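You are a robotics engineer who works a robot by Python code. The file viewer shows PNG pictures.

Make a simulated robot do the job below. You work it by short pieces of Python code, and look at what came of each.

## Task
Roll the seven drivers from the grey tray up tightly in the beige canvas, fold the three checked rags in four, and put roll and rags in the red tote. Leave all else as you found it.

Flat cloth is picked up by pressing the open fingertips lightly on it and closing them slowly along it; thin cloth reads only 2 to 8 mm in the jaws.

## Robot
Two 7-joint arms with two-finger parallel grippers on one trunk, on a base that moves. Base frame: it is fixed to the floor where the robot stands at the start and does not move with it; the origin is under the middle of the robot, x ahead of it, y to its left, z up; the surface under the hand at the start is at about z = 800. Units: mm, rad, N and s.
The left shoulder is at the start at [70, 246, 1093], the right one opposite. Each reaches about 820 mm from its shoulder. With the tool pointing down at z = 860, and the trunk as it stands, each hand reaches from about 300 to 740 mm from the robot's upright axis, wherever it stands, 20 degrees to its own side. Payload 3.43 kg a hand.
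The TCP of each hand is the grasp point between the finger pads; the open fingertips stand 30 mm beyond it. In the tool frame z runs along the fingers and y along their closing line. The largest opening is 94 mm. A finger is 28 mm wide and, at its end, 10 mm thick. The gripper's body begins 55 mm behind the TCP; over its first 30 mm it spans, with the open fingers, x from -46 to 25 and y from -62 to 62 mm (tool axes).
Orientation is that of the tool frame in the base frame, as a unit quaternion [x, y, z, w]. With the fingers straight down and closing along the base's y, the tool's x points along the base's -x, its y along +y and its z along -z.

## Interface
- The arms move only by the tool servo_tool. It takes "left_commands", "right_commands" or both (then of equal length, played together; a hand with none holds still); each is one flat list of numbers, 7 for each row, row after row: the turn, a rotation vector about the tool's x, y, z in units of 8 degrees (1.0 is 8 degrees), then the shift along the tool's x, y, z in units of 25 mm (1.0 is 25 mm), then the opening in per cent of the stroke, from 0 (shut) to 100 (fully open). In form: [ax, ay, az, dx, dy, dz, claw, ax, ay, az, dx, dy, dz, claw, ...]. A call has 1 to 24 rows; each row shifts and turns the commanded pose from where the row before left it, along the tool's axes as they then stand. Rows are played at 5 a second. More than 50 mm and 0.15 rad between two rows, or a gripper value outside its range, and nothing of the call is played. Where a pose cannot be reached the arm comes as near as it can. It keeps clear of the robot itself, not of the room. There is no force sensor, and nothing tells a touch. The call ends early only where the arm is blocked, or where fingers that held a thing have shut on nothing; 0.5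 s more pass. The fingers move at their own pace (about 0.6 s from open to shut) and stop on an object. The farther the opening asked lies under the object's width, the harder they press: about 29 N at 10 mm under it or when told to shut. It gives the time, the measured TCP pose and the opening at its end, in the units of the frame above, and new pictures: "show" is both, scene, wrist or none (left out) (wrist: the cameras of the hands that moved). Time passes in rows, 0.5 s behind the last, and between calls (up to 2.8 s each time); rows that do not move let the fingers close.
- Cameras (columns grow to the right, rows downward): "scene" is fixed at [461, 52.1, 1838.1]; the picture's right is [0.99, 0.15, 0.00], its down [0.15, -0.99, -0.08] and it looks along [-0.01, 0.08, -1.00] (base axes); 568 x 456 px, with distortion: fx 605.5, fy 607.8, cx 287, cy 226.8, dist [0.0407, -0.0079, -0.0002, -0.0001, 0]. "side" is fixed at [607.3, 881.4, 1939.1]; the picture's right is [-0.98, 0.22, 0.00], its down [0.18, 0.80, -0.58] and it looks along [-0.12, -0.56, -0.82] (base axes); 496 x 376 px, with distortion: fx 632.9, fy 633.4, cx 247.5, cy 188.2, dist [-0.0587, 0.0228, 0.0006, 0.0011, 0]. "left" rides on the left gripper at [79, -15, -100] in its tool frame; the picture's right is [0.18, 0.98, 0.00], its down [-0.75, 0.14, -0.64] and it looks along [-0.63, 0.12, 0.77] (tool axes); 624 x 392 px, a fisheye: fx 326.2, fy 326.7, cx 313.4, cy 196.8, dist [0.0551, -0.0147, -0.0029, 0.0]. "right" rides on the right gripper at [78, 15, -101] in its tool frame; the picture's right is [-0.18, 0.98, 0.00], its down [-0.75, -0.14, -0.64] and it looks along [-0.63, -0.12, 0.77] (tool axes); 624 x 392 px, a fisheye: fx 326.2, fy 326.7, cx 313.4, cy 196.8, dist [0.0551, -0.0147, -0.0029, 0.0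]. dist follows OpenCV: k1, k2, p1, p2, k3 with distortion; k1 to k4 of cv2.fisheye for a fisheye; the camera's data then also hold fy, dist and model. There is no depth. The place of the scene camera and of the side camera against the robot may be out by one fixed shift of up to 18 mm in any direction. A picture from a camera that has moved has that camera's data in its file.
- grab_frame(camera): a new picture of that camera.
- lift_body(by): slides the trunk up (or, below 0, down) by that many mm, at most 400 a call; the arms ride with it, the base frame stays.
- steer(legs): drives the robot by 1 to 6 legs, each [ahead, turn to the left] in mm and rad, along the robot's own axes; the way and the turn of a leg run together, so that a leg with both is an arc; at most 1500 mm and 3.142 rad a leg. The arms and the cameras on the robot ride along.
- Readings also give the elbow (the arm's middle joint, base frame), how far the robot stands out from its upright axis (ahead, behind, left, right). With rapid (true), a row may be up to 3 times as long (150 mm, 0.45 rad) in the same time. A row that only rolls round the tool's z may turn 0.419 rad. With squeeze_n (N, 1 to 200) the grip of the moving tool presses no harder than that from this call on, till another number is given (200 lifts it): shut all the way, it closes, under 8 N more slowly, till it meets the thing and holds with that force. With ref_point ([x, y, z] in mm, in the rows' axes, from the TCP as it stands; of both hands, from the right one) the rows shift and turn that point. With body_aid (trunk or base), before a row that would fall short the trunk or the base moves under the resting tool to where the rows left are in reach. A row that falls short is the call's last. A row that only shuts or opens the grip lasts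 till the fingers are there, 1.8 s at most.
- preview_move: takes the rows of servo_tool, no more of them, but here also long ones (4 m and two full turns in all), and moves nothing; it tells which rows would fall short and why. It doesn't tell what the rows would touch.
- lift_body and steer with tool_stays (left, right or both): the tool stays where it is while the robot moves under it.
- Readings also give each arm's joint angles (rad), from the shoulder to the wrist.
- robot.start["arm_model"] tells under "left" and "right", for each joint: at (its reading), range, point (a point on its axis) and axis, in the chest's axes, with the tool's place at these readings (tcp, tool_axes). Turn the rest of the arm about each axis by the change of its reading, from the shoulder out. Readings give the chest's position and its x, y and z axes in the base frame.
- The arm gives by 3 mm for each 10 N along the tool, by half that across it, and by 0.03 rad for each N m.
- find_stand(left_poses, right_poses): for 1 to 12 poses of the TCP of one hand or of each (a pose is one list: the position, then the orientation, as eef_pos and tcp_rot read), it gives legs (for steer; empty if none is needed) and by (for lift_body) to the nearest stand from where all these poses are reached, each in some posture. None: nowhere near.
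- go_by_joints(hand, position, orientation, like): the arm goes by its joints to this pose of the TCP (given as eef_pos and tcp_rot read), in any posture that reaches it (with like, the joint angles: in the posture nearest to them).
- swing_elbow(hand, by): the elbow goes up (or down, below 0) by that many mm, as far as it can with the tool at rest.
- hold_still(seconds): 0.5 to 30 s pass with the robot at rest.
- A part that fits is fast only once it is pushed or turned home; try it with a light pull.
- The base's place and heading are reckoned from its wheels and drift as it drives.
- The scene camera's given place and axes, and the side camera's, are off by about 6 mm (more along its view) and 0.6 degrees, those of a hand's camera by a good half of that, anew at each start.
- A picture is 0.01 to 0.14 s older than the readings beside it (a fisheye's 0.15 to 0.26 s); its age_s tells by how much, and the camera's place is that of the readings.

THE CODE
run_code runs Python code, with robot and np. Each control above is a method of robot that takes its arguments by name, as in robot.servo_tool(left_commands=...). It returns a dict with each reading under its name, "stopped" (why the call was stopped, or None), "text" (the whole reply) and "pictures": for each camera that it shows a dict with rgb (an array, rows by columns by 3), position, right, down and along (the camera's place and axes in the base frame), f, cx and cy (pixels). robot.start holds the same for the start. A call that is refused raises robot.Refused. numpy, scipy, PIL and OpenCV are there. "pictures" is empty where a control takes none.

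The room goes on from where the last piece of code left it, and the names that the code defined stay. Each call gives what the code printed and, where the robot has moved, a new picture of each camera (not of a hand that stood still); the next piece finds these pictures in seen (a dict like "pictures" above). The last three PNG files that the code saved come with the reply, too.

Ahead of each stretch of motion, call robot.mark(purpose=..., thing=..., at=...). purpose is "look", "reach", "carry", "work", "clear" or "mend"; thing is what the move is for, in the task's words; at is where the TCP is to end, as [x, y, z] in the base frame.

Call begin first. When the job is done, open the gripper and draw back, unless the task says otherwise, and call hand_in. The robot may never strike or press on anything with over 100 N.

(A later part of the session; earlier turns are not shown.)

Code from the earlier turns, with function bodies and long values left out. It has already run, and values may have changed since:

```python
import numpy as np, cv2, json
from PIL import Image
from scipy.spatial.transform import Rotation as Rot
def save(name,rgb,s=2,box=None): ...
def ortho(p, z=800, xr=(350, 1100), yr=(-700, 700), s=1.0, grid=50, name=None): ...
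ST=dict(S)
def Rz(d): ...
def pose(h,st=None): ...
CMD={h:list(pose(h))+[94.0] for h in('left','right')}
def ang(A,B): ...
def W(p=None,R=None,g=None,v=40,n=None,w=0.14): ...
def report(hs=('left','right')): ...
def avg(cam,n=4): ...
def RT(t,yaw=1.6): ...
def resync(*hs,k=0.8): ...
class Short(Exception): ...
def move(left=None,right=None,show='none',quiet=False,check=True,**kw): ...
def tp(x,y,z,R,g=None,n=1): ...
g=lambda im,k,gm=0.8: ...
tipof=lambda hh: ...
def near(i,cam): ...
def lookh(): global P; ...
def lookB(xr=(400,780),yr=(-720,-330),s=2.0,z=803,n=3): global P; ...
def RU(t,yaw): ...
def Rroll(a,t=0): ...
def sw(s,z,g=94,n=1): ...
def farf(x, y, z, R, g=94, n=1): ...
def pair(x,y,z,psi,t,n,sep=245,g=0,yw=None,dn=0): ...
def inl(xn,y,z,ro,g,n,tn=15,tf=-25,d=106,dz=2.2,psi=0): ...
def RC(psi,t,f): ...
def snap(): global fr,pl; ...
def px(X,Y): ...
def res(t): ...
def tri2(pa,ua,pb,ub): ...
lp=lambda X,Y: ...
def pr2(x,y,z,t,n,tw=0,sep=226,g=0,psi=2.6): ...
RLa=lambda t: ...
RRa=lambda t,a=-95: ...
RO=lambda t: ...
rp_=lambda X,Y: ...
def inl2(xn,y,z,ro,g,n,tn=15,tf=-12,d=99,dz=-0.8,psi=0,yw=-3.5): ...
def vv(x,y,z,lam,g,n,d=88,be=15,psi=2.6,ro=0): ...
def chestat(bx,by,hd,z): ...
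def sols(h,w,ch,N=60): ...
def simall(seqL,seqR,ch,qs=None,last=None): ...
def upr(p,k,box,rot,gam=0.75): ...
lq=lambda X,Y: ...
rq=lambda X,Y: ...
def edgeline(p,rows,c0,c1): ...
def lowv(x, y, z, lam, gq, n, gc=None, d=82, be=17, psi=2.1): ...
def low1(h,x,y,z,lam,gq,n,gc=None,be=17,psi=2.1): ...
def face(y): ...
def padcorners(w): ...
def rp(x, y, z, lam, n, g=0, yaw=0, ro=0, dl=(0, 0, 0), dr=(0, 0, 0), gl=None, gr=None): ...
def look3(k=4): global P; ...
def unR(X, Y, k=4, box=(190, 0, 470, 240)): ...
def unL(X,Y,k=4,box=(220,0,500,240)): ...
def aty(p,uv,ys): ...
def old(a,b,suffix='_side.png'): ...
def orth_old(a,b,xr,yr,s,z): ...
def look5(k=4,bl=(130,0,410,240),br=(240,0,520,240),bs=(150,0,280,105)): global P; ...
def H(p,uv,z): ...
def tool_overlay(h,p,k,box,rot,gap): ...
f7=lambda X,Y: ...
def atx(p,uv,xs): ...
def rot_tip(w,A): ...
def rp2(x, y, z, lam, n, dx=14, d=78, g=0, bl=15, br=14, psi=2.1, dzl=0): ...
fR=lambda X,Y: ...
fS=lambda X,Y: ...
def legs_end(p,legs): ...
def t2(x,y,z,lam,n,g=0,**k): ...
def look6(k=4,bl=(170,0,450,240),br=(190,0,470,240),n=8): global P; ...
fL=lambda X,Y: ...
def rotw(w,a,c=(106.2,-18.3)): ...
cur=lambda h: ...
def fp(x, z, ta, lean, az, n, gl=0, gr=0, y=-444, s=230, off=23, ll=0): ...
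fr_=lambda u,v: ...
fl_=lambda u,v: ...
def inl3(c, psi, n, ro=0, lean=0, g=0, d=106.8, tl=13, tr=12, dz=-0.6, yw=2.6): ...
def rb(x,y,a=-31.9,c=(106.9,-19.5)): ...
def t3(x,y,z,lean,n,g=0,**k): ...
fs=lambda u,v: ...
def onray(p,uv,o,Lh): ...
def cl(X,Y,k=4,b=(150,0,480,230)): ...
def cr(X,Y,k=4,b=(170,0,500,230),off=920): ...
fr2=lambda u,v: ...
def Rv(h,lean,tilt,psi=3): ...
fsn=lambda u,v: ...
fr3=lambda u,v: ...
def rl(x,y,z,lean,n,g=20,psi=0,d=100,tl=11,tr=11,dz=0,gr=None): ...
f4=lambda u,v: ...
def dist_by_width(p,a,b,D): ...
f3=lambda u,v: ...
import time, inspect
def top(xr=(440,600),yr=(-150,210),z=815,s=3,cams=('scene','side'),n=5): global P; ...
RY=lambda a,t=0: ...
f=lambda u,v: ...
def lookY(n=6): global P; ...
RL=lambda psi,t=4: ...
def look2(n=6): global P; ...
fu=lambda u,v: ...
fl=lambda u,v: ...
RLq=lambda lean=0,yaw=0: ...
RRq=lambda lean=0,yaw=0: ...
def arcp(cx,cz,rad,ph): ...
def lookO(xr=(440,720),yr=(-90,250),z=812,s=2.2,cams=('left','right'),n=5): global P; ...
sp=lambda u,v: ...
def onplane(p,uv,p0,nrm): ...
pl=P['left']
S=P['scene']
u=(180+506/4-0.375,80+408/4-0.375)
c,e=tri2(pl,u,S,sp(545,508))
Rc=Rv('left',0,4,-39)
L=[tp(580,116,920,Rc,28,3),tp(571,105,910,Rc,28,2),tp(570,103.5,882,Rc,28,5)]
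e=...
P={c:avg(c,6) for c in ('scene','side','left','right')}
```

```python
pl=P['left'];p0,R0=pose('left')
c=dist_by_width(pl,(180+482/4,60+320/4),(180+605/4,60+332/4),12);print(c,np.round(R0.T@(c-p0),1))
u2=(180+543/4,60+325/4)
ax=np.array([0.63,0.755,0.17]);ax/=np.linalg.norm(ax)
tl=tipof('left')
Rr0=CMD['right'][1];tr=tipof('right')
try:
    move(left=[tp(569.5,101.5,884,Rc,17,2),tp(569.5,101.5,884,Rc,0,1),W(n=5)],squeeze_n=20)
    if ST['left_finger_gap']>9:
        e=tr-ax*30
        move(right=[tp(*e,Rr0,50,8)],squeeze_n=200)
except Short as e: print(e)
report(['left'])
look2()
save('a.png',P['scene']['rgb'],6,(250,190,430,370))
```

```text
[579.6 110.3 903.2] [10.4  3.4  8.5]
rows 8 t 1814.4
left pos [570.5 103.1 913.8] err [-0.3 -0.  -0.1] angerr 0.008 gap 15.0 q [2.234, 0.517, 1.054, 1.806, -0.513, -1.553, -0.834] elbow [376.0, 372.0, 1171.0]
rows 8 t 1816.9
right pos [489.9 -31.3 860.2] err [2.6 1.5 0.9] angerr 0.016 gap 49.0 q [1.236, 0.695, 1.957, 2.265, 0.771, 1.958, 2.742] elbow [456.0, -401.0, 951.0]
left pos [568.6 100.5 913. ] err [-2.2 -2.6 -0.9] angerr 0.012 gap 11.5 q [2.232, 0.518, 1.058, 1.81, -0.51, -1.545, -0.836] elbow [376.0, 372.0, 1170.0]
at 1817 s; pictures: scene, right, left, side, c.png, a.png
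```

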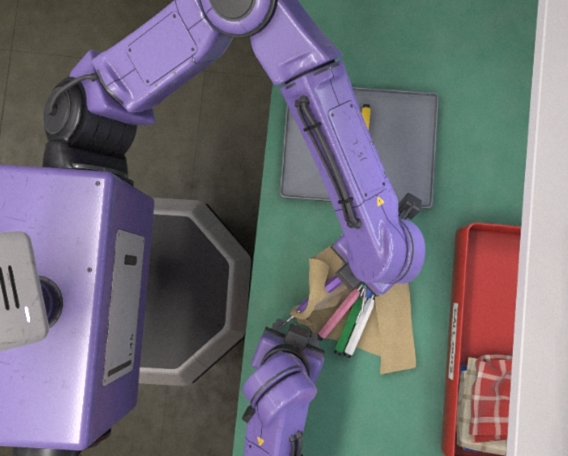

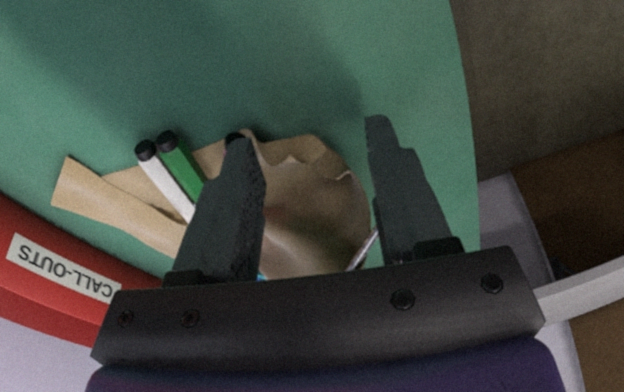

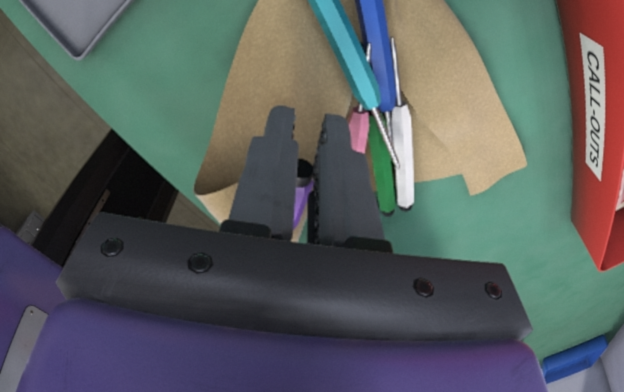

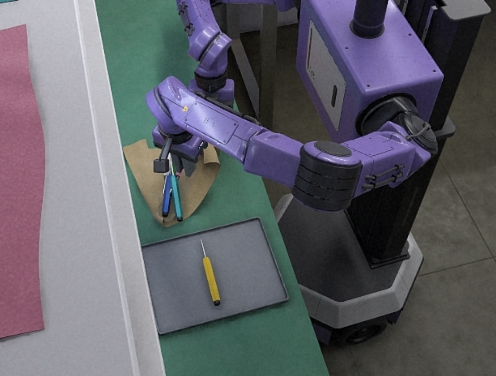

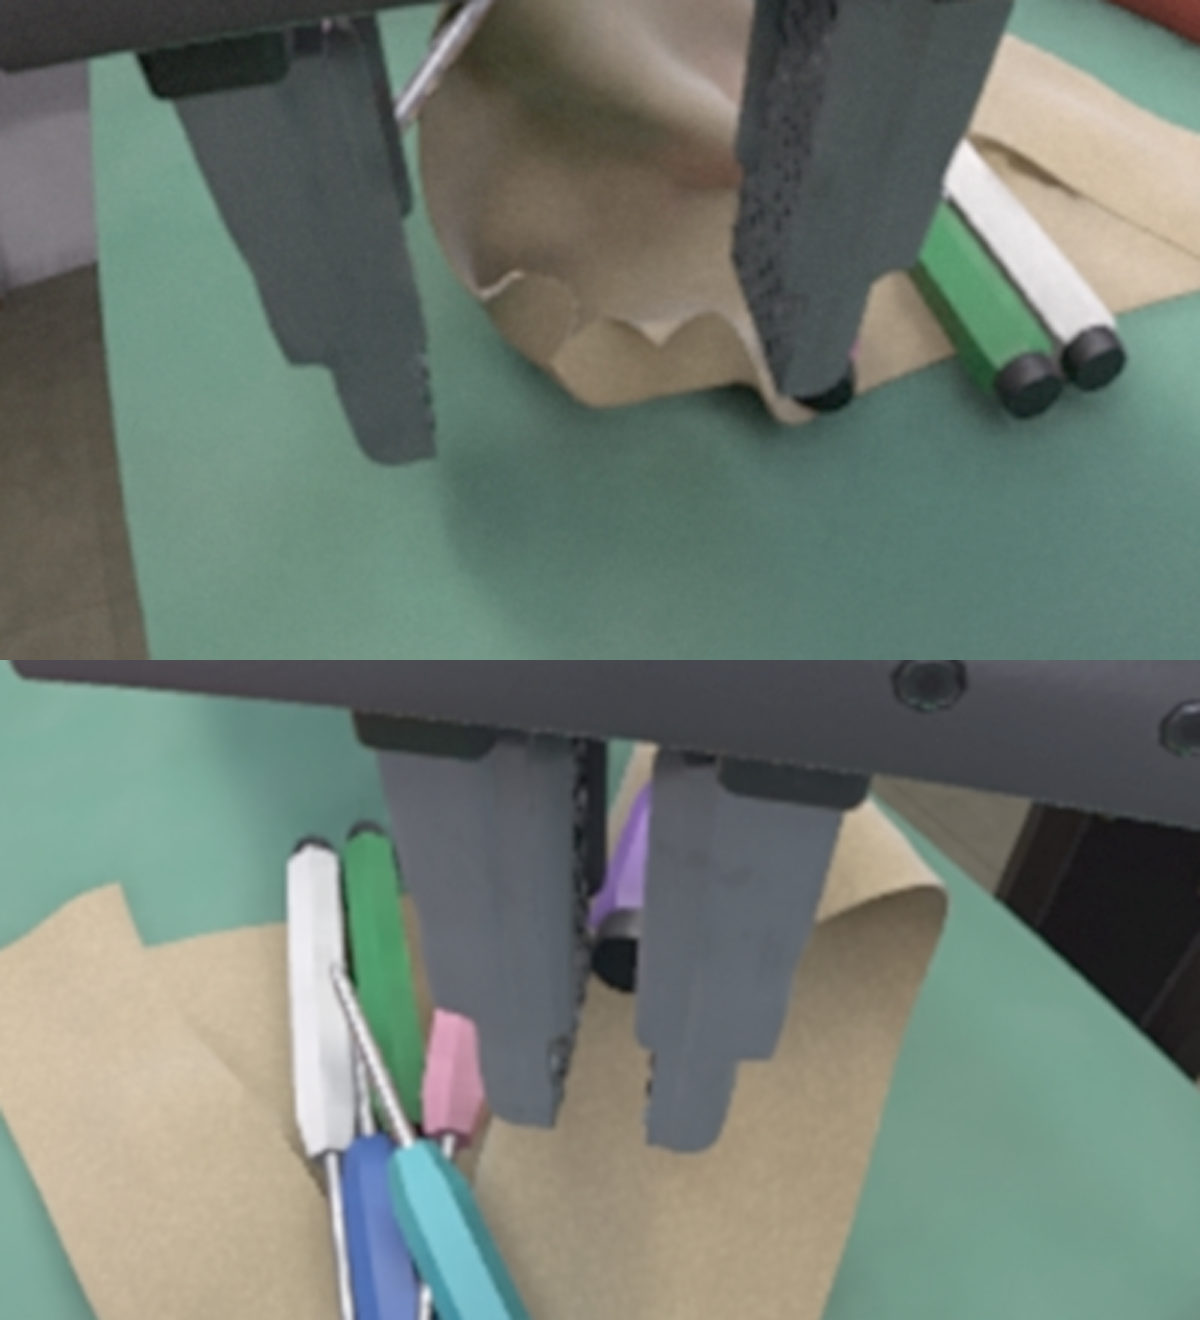

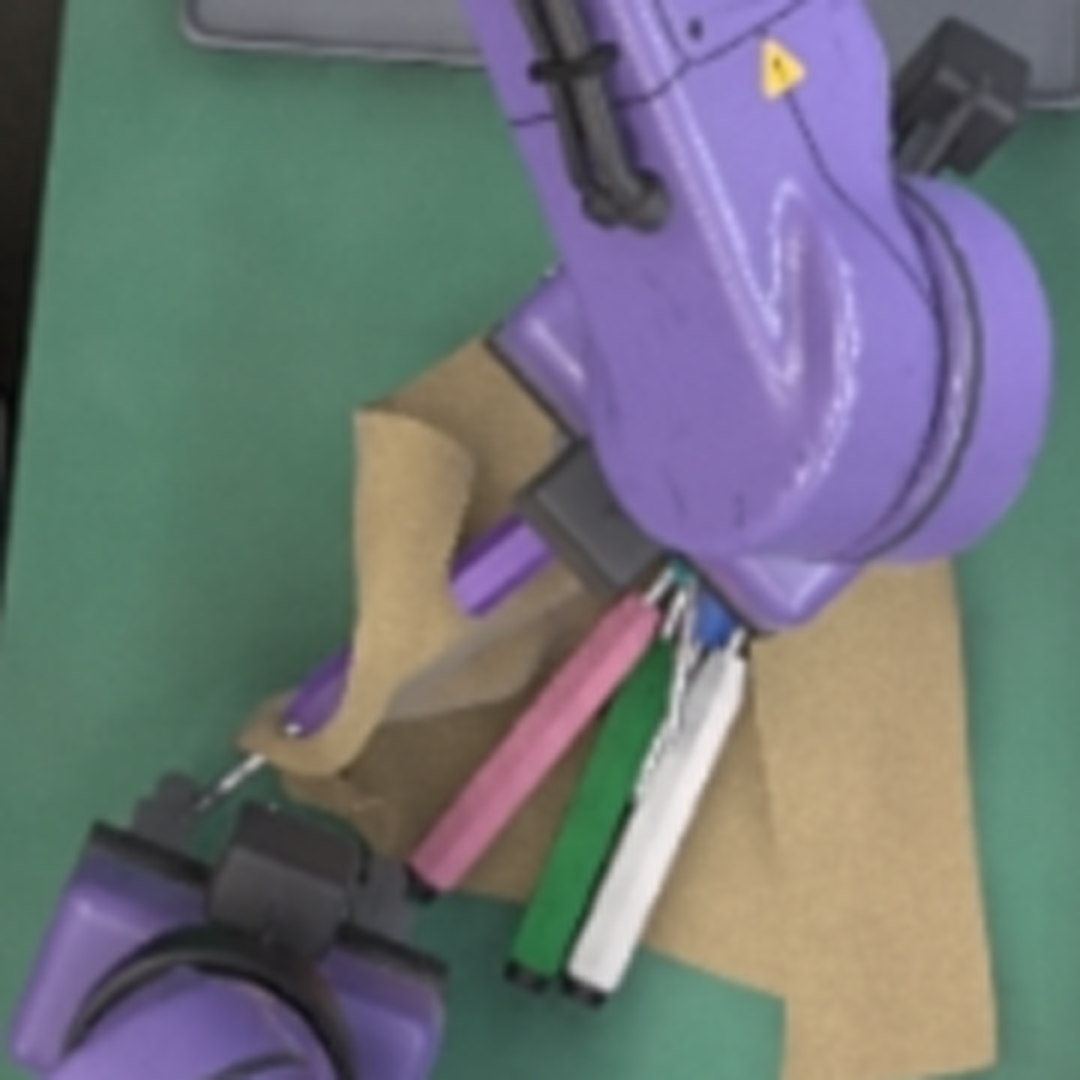

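```python
Rr0=CMD['right'][1].copy()
tr0=np.array([508.,-2,836])
Ps=np.array([483.,10,869])
def rpose(dyaw,back):
    Rm=Rz(dyaw);t=Ps+Rm@(tr0-Ps)-ax*back
    return t,Rm@Rr0
try:
    move(right=[tp(*(tr0-ax*24),Rr0,50,2)],squeeze_n=200,quiet=True)
    move(left=[tp(569.5,101.5,884,Rc,24,2),W(n=1)],squeeze_n=200,quiet=True)
    move(right=[tp(*(tr0+ax*6),Rr0,50,5)],quiet=True)
    move(left=[tp(569.5,101.5,884,Rc,0,2),W(n=3)],squeeze_n=200)
    ws=[]
    for dy,b in [(-6,-3),(-13,0),(-20,3),(-27,6)]:
        t,R=rpose(dy,b);ws.append(tp(*t,R,50,2))
    move(right=ws)
except Short as e: print(e)
report(['left'])
look2()
```

```text
rows 5 t 1821.8
left pos [569.9 103.5 914.2] err [-0.9  0.4  0.3] angerr 0.022 gap 13.6 q [2.234, 0.515, 1.056, 1.803, -0.504, -1.562, -0.848] elbow [376.0, 372.0, 1171.0]
rows 8 t 1824.0
right pos [496.2 -20.3 865.7] err [5.  2.2 1.7] angerr 0.022 gap 49.1 q [1.079, 0.538, 2.093, 2.26, 0.344, 2.309, 3.016] elbow [460.0, -363.0, 909.0]
left pos [565.5  99.1 912.1] err [-5.3 -4.  -1.8] angerr 0.025 gap 13.4 q [2.231, 0.515, 1.059, 1.815, -0.503, -1.55, -0.843] elbow [377.0, 371.0, 1170.0]
at 1824 s; pictures: scene, right, left, side, c.png
```

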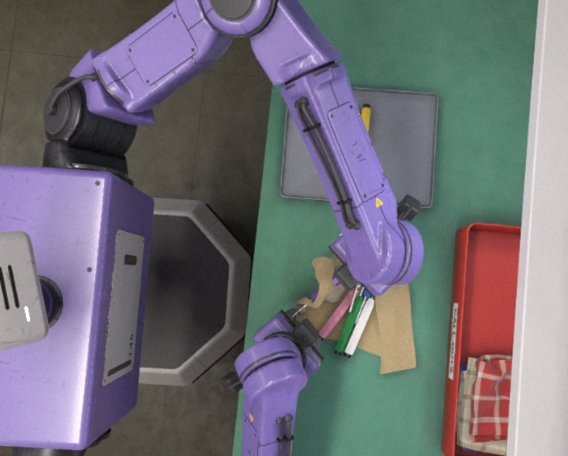

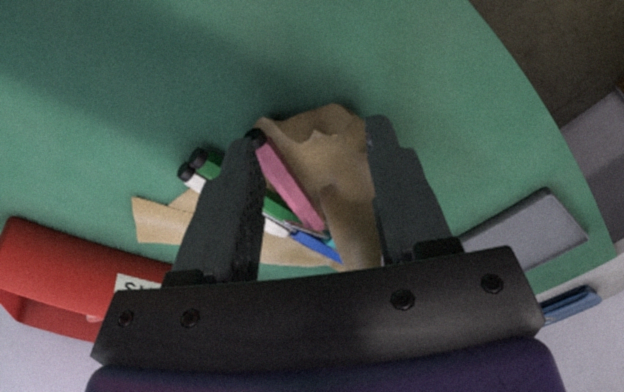

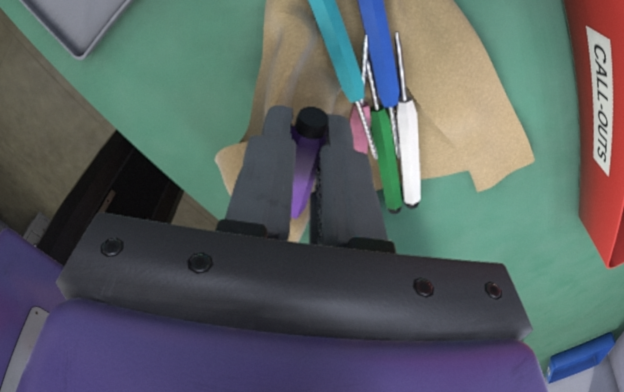

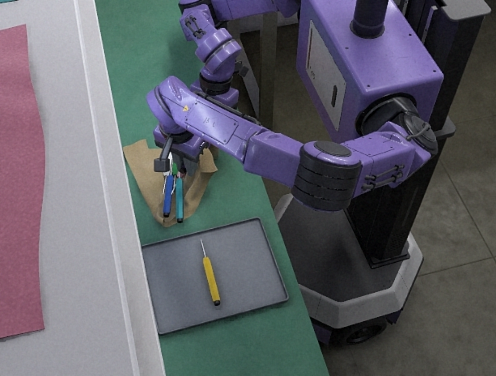

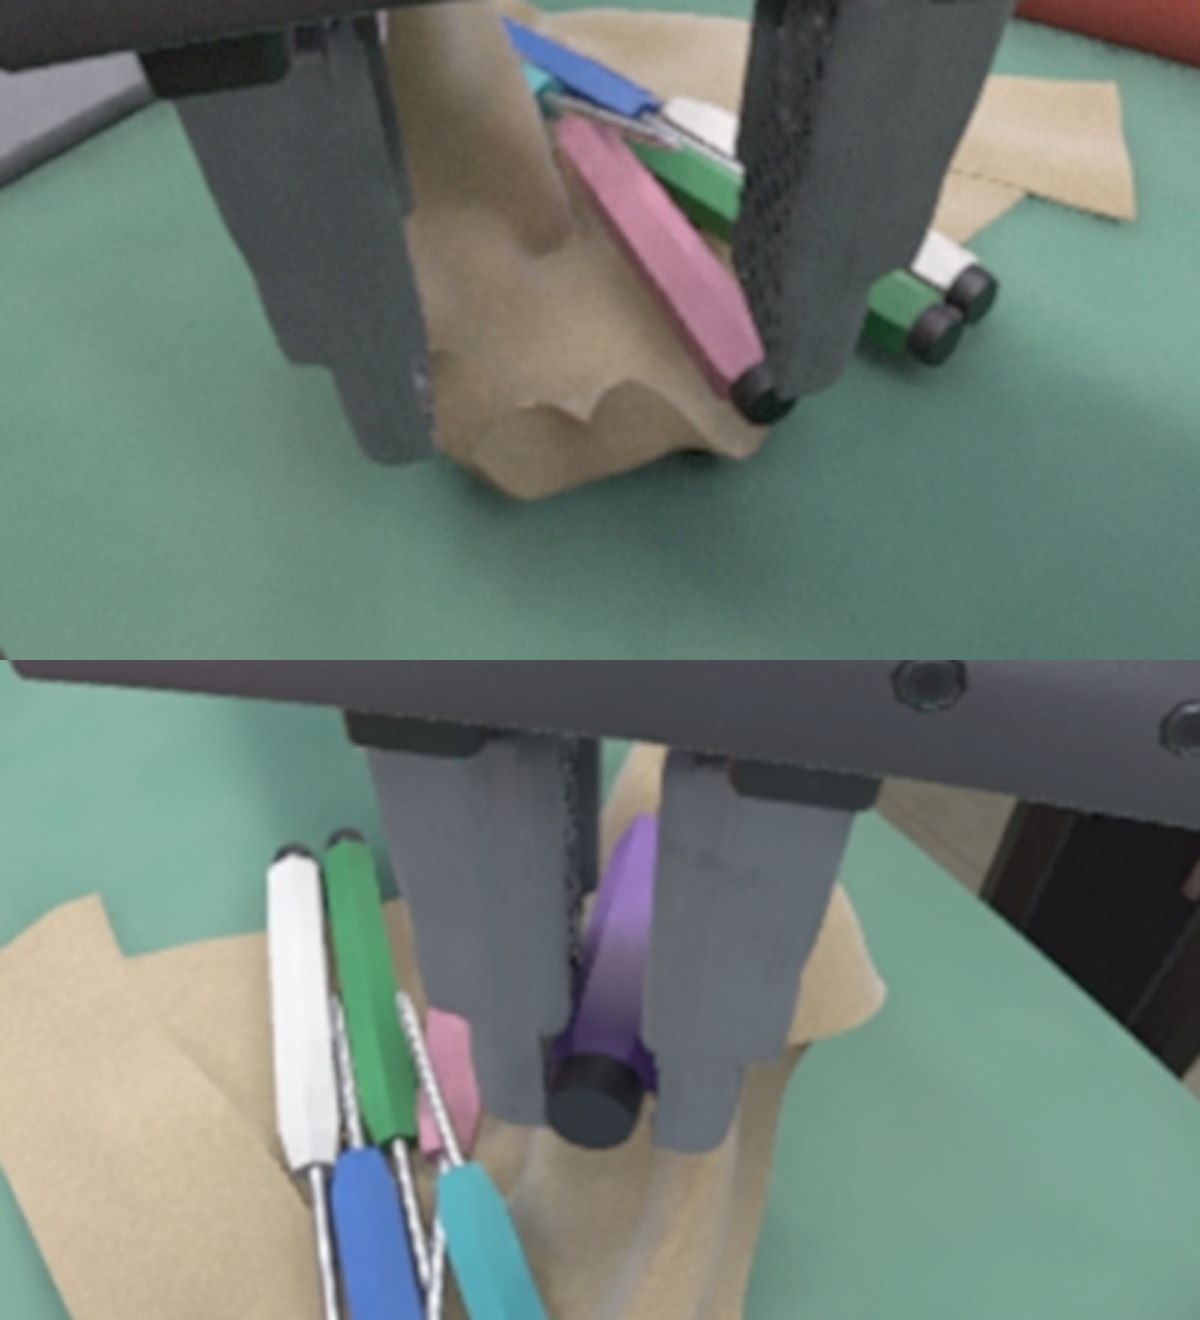

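```python
lat=np.cross([0,0,1],ax);lat/=np.linalg.norm(lat)
def rpose2(dyaw,back,pitch=0,roll=0):
    Rm=Rot.from_rotvec(np.radians(roll)*ax).as_matrix()@Rot.from_rotvec(np.radians(pitch)*lat).as_matrix()@Rz(dyaw)
    return Ps+Rm@(tr0-Ps)-ax*back,Rm@Rr0
def tens(): return [round(float((pose(h)[0]-CMD[h][0])@ax)/0.15) for h in ('right','left')]
print(tens(), np.round(rpose2(-27,6,10)[1][:,2],2),np.round(rpose2(-27,6,0)[1][:,2],2))
try:
    for dy,b,pt in [(-27,7,10),(-27,8,20),(-18,9,8),(-8,10,0)]:
        t,R=rpose2(dy,b,pt);move(right=[tp(*t,R,50,4)],quiet=True)
        f=tens();print(dy,b,pt,f,[round(ang(pose(h)[1],CMD[h][1]),3) for h in ('right','left')],ST['left_finger_gap'])
        if abs(f[0])<12 or abs(f[0])>62: break
except Short as e: print(e)
look2()
```

```text
[34, -45] [ 0.05  0.06 -1.  ] [ 0.16  0.2  -0.97]
-27 7 10 [37, -41] [np.float64(0.04), np.float64(0.028)] 13.3
-27 8 20 [37, -39] [np.float64(0.044), np.float64(0.029)] 13.3
-18 9 8 [34, -45] [np.float64(0.036), np.float64(0.024)] 13.3
-8 10 0 [0, 0] [np.float64(0.007), np.float64(0.004)] 13.1
at 1829 s; pictures: scene, right, left, side, c.png
```

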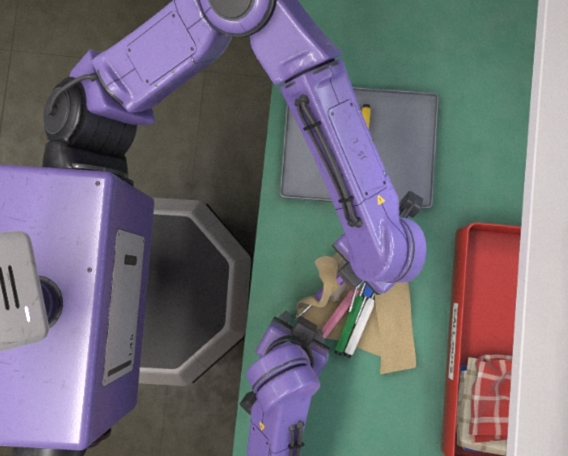

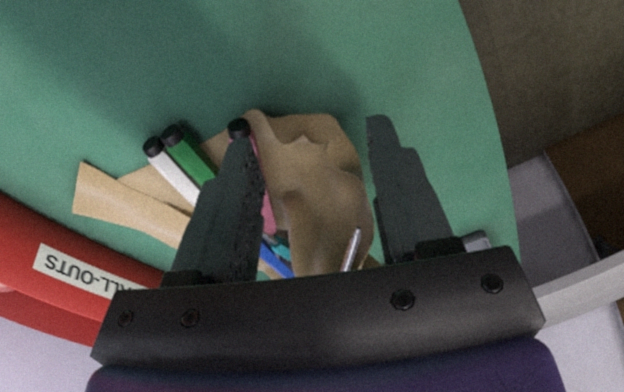

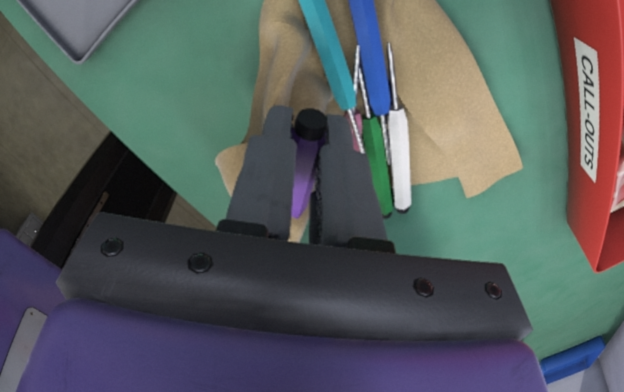

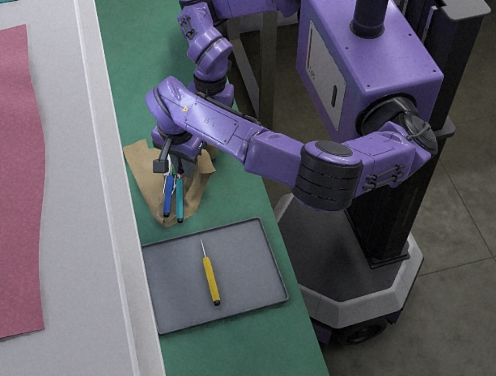

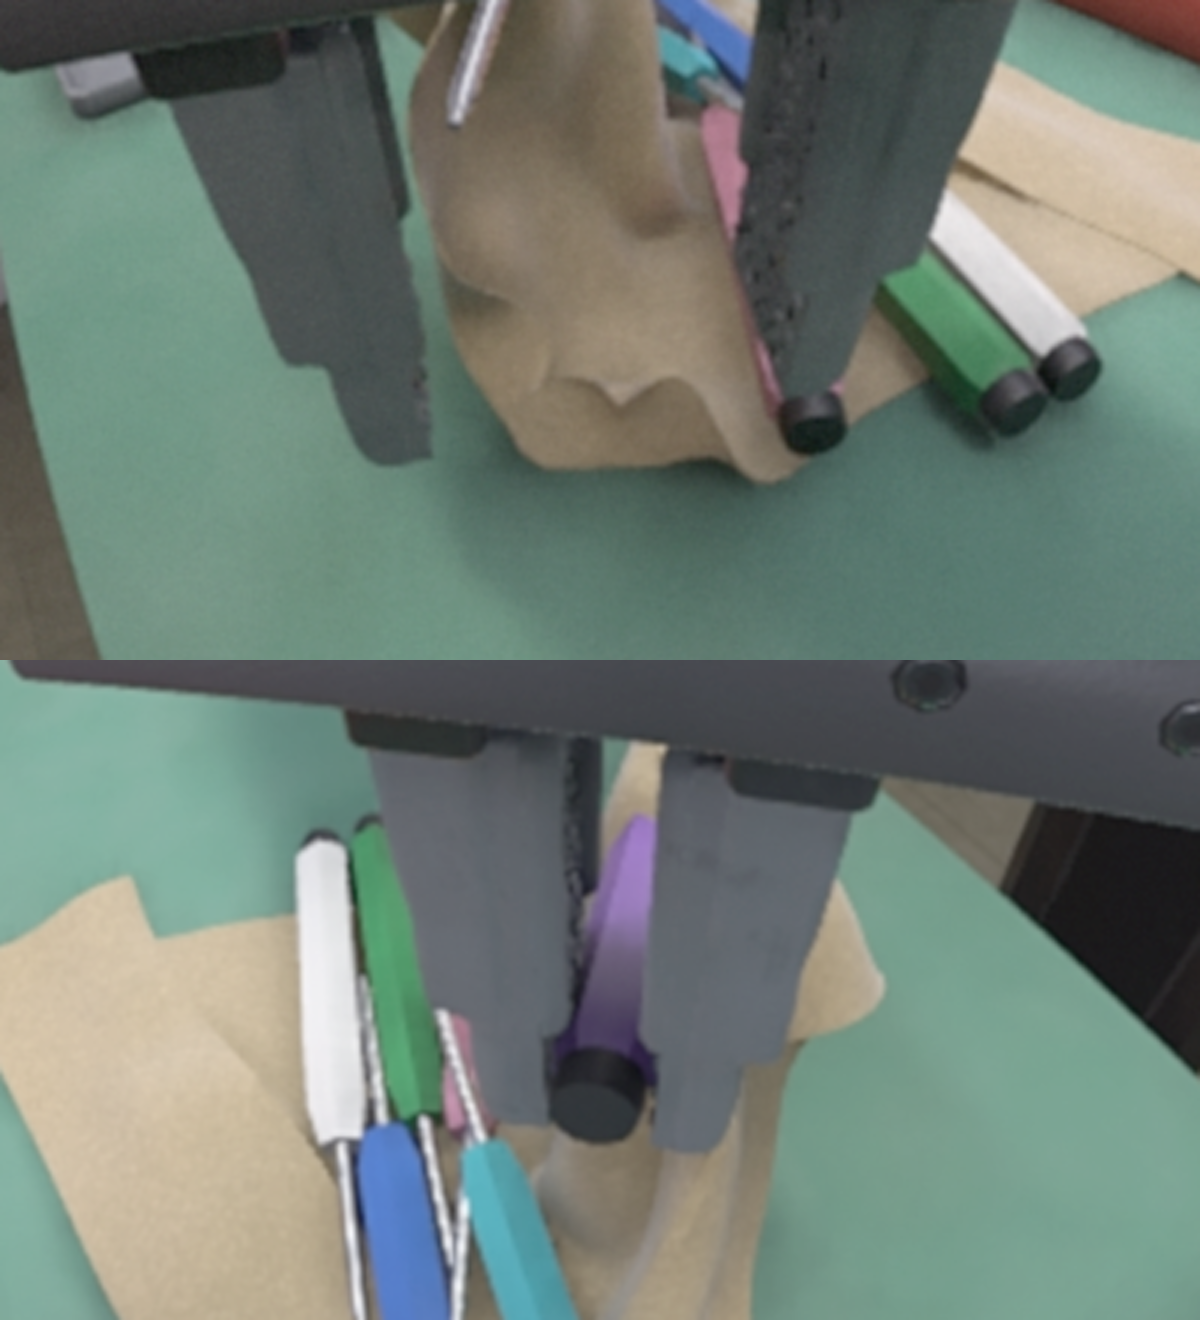

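```python
pr=P['right']
for nm,uv,z in [('a',(460,370),806),('b',(540,465),803),('c',(720,460),803),('d',(765,482),803),('corner',(620,400),810),('e',(555,378),812),('f',(690,380),812),('pinkcap',(812,425),809),('green',(1012,403),809)]: print(nm,H(pr,fu(*uv),z))
print(tipof('left'),tipof('right'))
Image.fromarray(g(ortho(P['scene'],810,(440,740),(-130,240),2.8,grid=50),1,0.9)).save('a.png')
print(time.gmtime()[3:5])
```

```text
a [490.0, 25.0, 806.0]
b [493.0, -2.0, 803.0]
c [520.0, -19.0, 803.0]
d [523.0, -28.0, 803.0]
corner [510.0, -2.0, 810.0]
e [502.0, 7.0, 812.0]
f [522.0, -7.0, 812.0]
pinkcap [535.0, -26.0, 809.0]
green [569.0, -44.0, 809.0]
[569.50652329 101.25404049 884.47879442] [499.62198036 -12.98825642 834.56445767]
(16, 35)
at 1829 s; pictures: a.png
```

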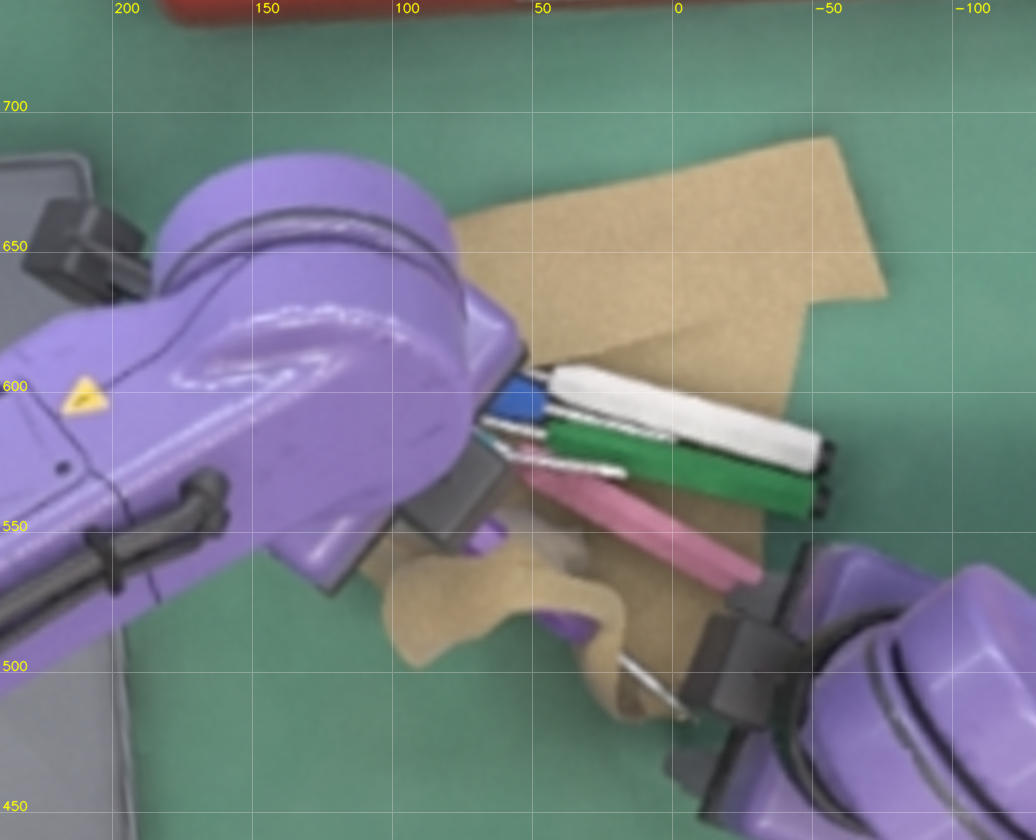

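```python
resync('left','right',k=1)
Rd=Rv('left',0,13,-8)
L=[tp(572,118,880,Rv('left',0,6,-34),0,3),tp(545,150,850,Rv('left',0,10,-18),0,5),tp(520,166,818,Rd,0,5),W(n=6)]
Rr=[tp(498,-16,836,Rv('right',0,14,-20),40,3),tp(503,-8,836,Rv('right',0,8,-18),20,5),tp(506,0,832,RU(0,-15),3,5),tp(507,3,812,RU(0,-15),3,3),tp(507,3,800.8,RU(0,-15),3,3)]
try:
    move(left=L,right=Rr)
except Short as e: print(e)
look2()
Image.fromarray(g(ortho(P['scene'],810,(440,740),(-130,240),2.8,grid=50),1,0.9)).save('a.png')
```

```text
rows 19 t 1833.1
left pos [520.5 172.6 846.9] err [-0.4 -0.1 -0.3] angerr 0.007 gap 13.1 q [2.283, 0.876, 0.827, 2.124, -0.735, -1.255, -0.503] elbow [317.0, 455.0, 1138.0]
right pos [507.2   3.8 831.8] err [0.2 0.8 1. ] angerr 0.009 gap 3.0 q [1.241, 0.403, 1.873, 1.984, 0.496, 2.32, 2.574] elbow [484.0, -322.0, 939.0]
at 1833 s; pictures: scene, right, left, side, c.png, a.png
```

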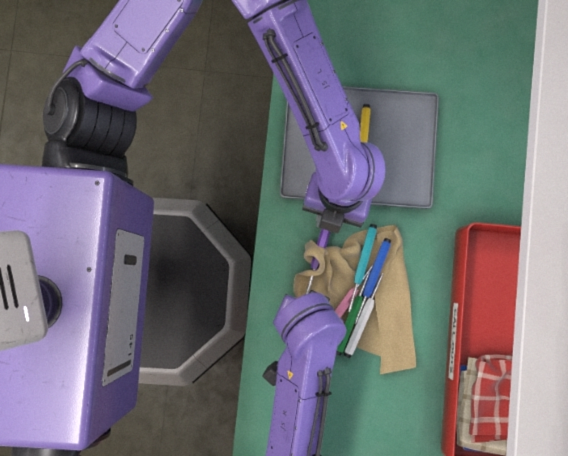

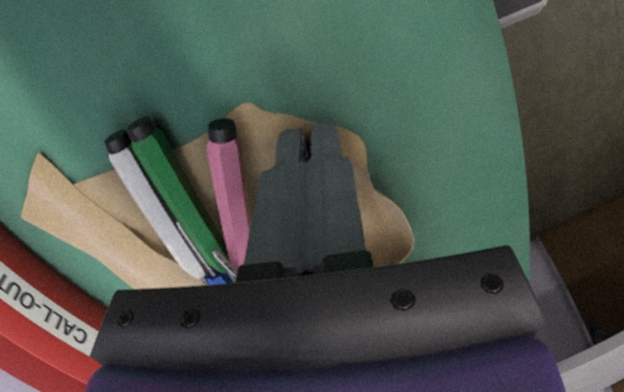

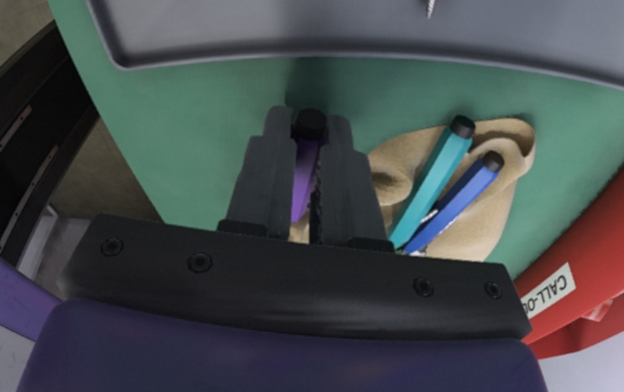

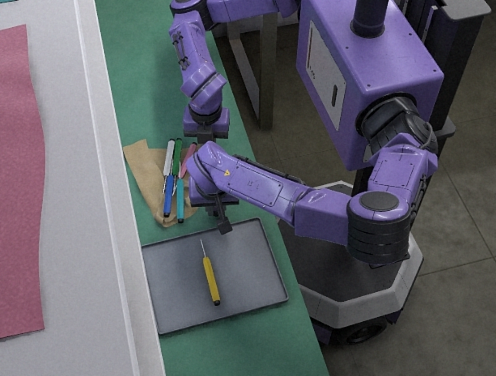

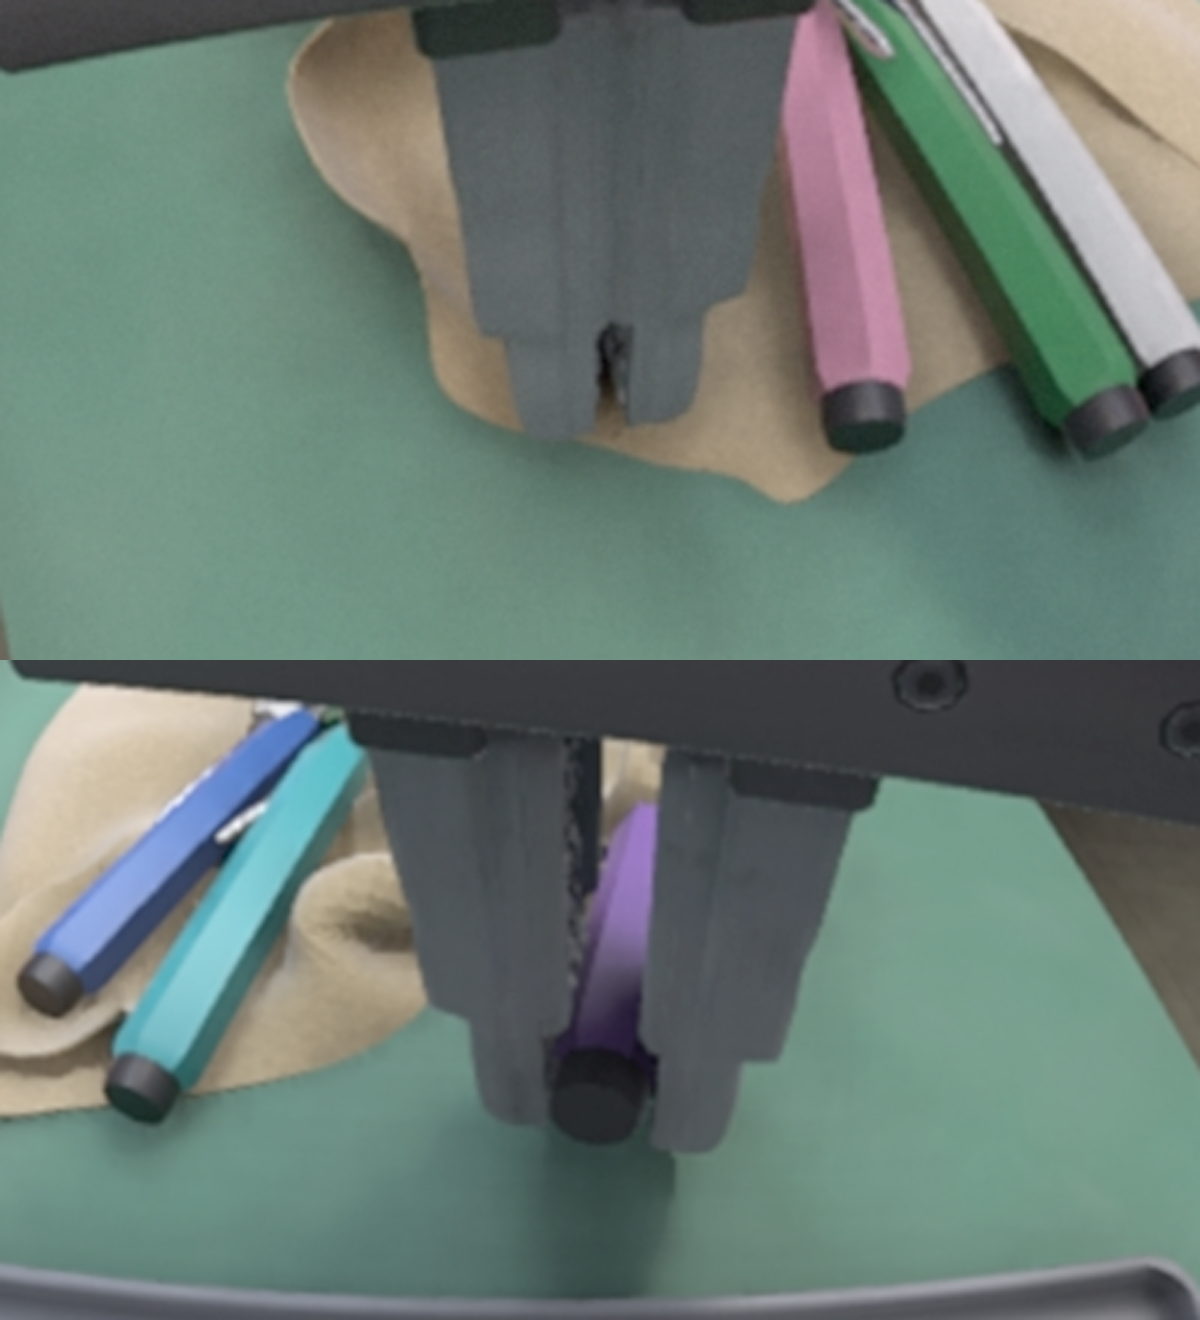

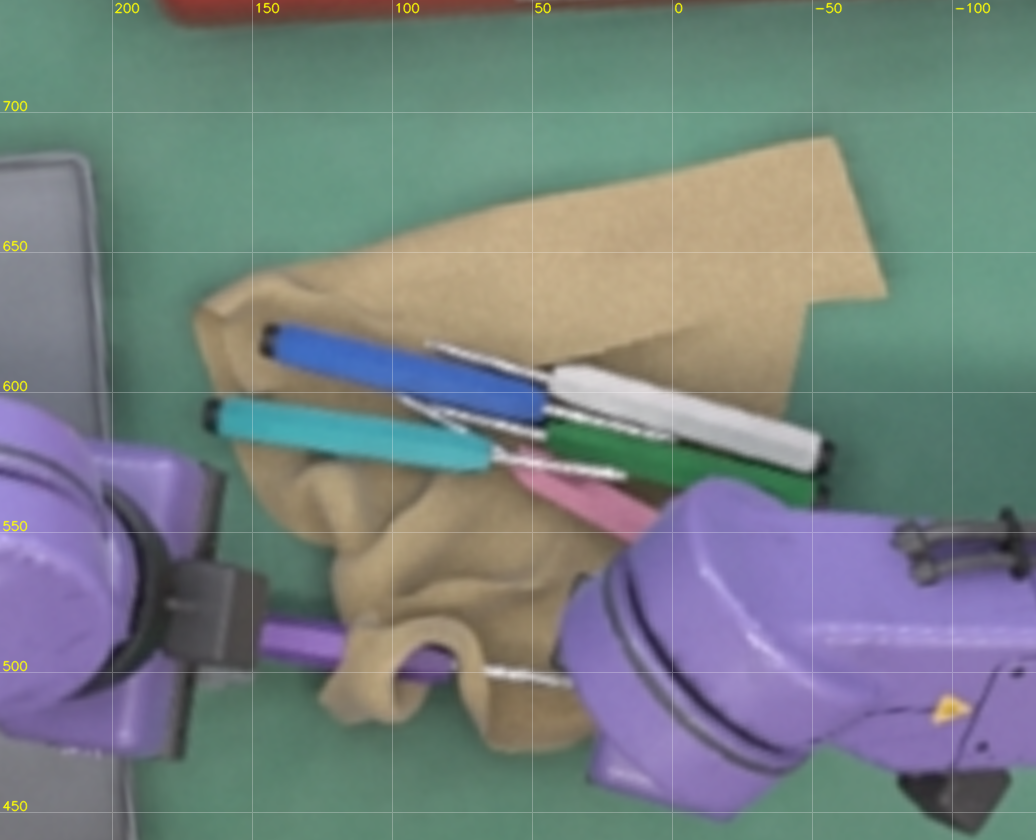

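```python
try:
    move(right=[tp(507,3,799,RU(0,-15),3,2)],quiet=True)
    move(left=[tp(524,195,820,Rd,0,4),tp(531,250,822,Rd,0,8),tp(534,280,822,Rd,0,5)])
except Short as e: print(e)
report(['right'])
P={c:avg(c,4) for c in ('scene','side')}
Image.fromarray(g(ortho(P['scene'],810,(440,740),(-130,300),2.6,grid=50),1,0.9)).save('a.png')
```

```text
rows 17 t 1838.2
left pos [534.4 285.6 850.5] err [-0.5 -1.1 -0.7] angerr 0.008 gap 13.1 q [2.356, 1.15, 0.726, 2.019, -0.698, -1.491, -0.712] elbow [259.0, 498.0, 1101.0]
right pos [507.2   4.7 831.6] err [0.2 1.7 2.6] angerr 0.014 gap 3.0 q [1.239, 0.403, 1.874, 1.984, 0.494, 2.314, 2.576] elbow [484.0, -322.0, 938.0]
at 1841 s; pictures: scene, left, side, a.png
```

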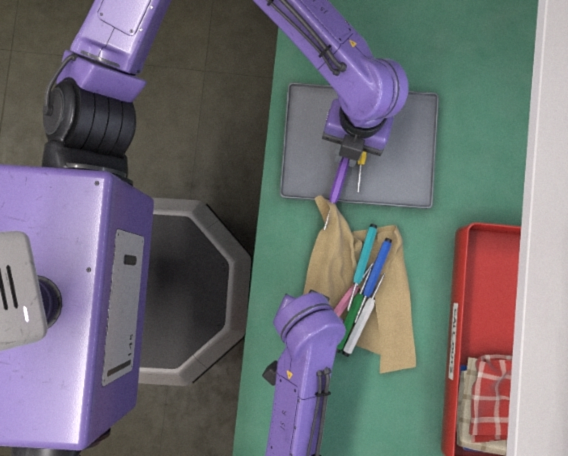

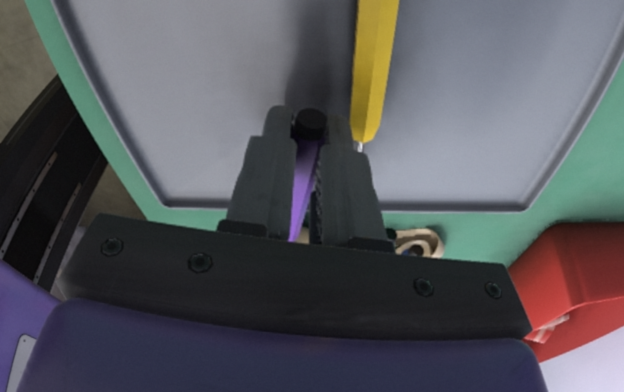

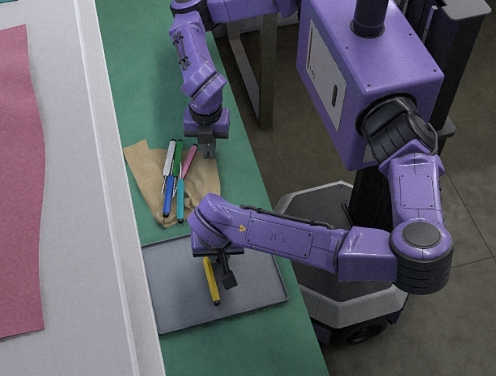

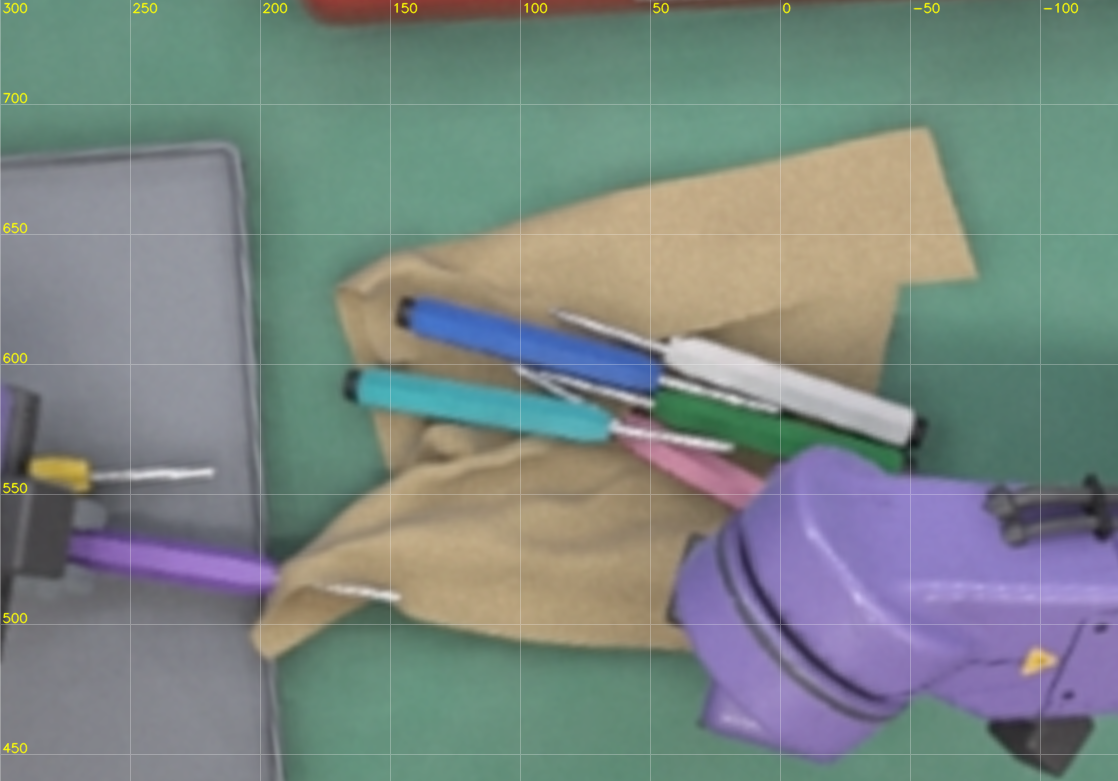

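```python
try:
    move(right=[tp(507,3,798,RU(0,-15),3,1)],quiet=True)
    move(left=[tp(537,300,823,Rd,0,6)])
    report(['right'])
    if pose('left')[0][1]-CMD['left'][0][1]>-3.5:
        move(left=[tp(541,345,826,Rd,0,8)])
except Short as e: print(e)
report(['right'])
P={c:avg(c,4) for c in ('scene','side','right')}
Image.fromarray(g(ortho(P['scene'],810,(440,740),(-130,300),2.6,grid=50),1,0.9)).save('a.png')
```

```text
rows 6 t 1846.9
left pos [537.5 306.4 852.1] err [-0.4 -0.3 -0.1] angerr 0.004 gap 13.1 q [2.372, 1.183, 0.712, 1.984, -0.688, -1.532, -0.749] elbow [251.0, 502.0, 1096.0]
right pos [506.8   4.5 831.4] err [-0.2  1.5  3.4] angerr 0.014 gap 2.9 q [1.237, 0.403, 1.874, 1.988, 0.492, 2.314, 2.58] elbow [484.0, -322.0, 938.0]
rows 8 t 1849.1
left pos [541.5 351.5 854.5] err [-0.4 -0.2 -0.7] angerr 0.005 gap 13.1 q [2.402, 1.251, 0.682, 1.902, -0.663, -1.623, -0.831] elbow [236.0, 509.0, 1085.0]
right pos [506.7   4.6 831.4] err [-0.3  1.6  3.4] angerr 0.014 gap 2.9 q [1.239, 0.403, 1.874, 1.988, 0.492, 2.314, 2.58] elbow [484.0, -322.0, 938.0]
at 1849 s; pictures: scene, left, side, a.png
```

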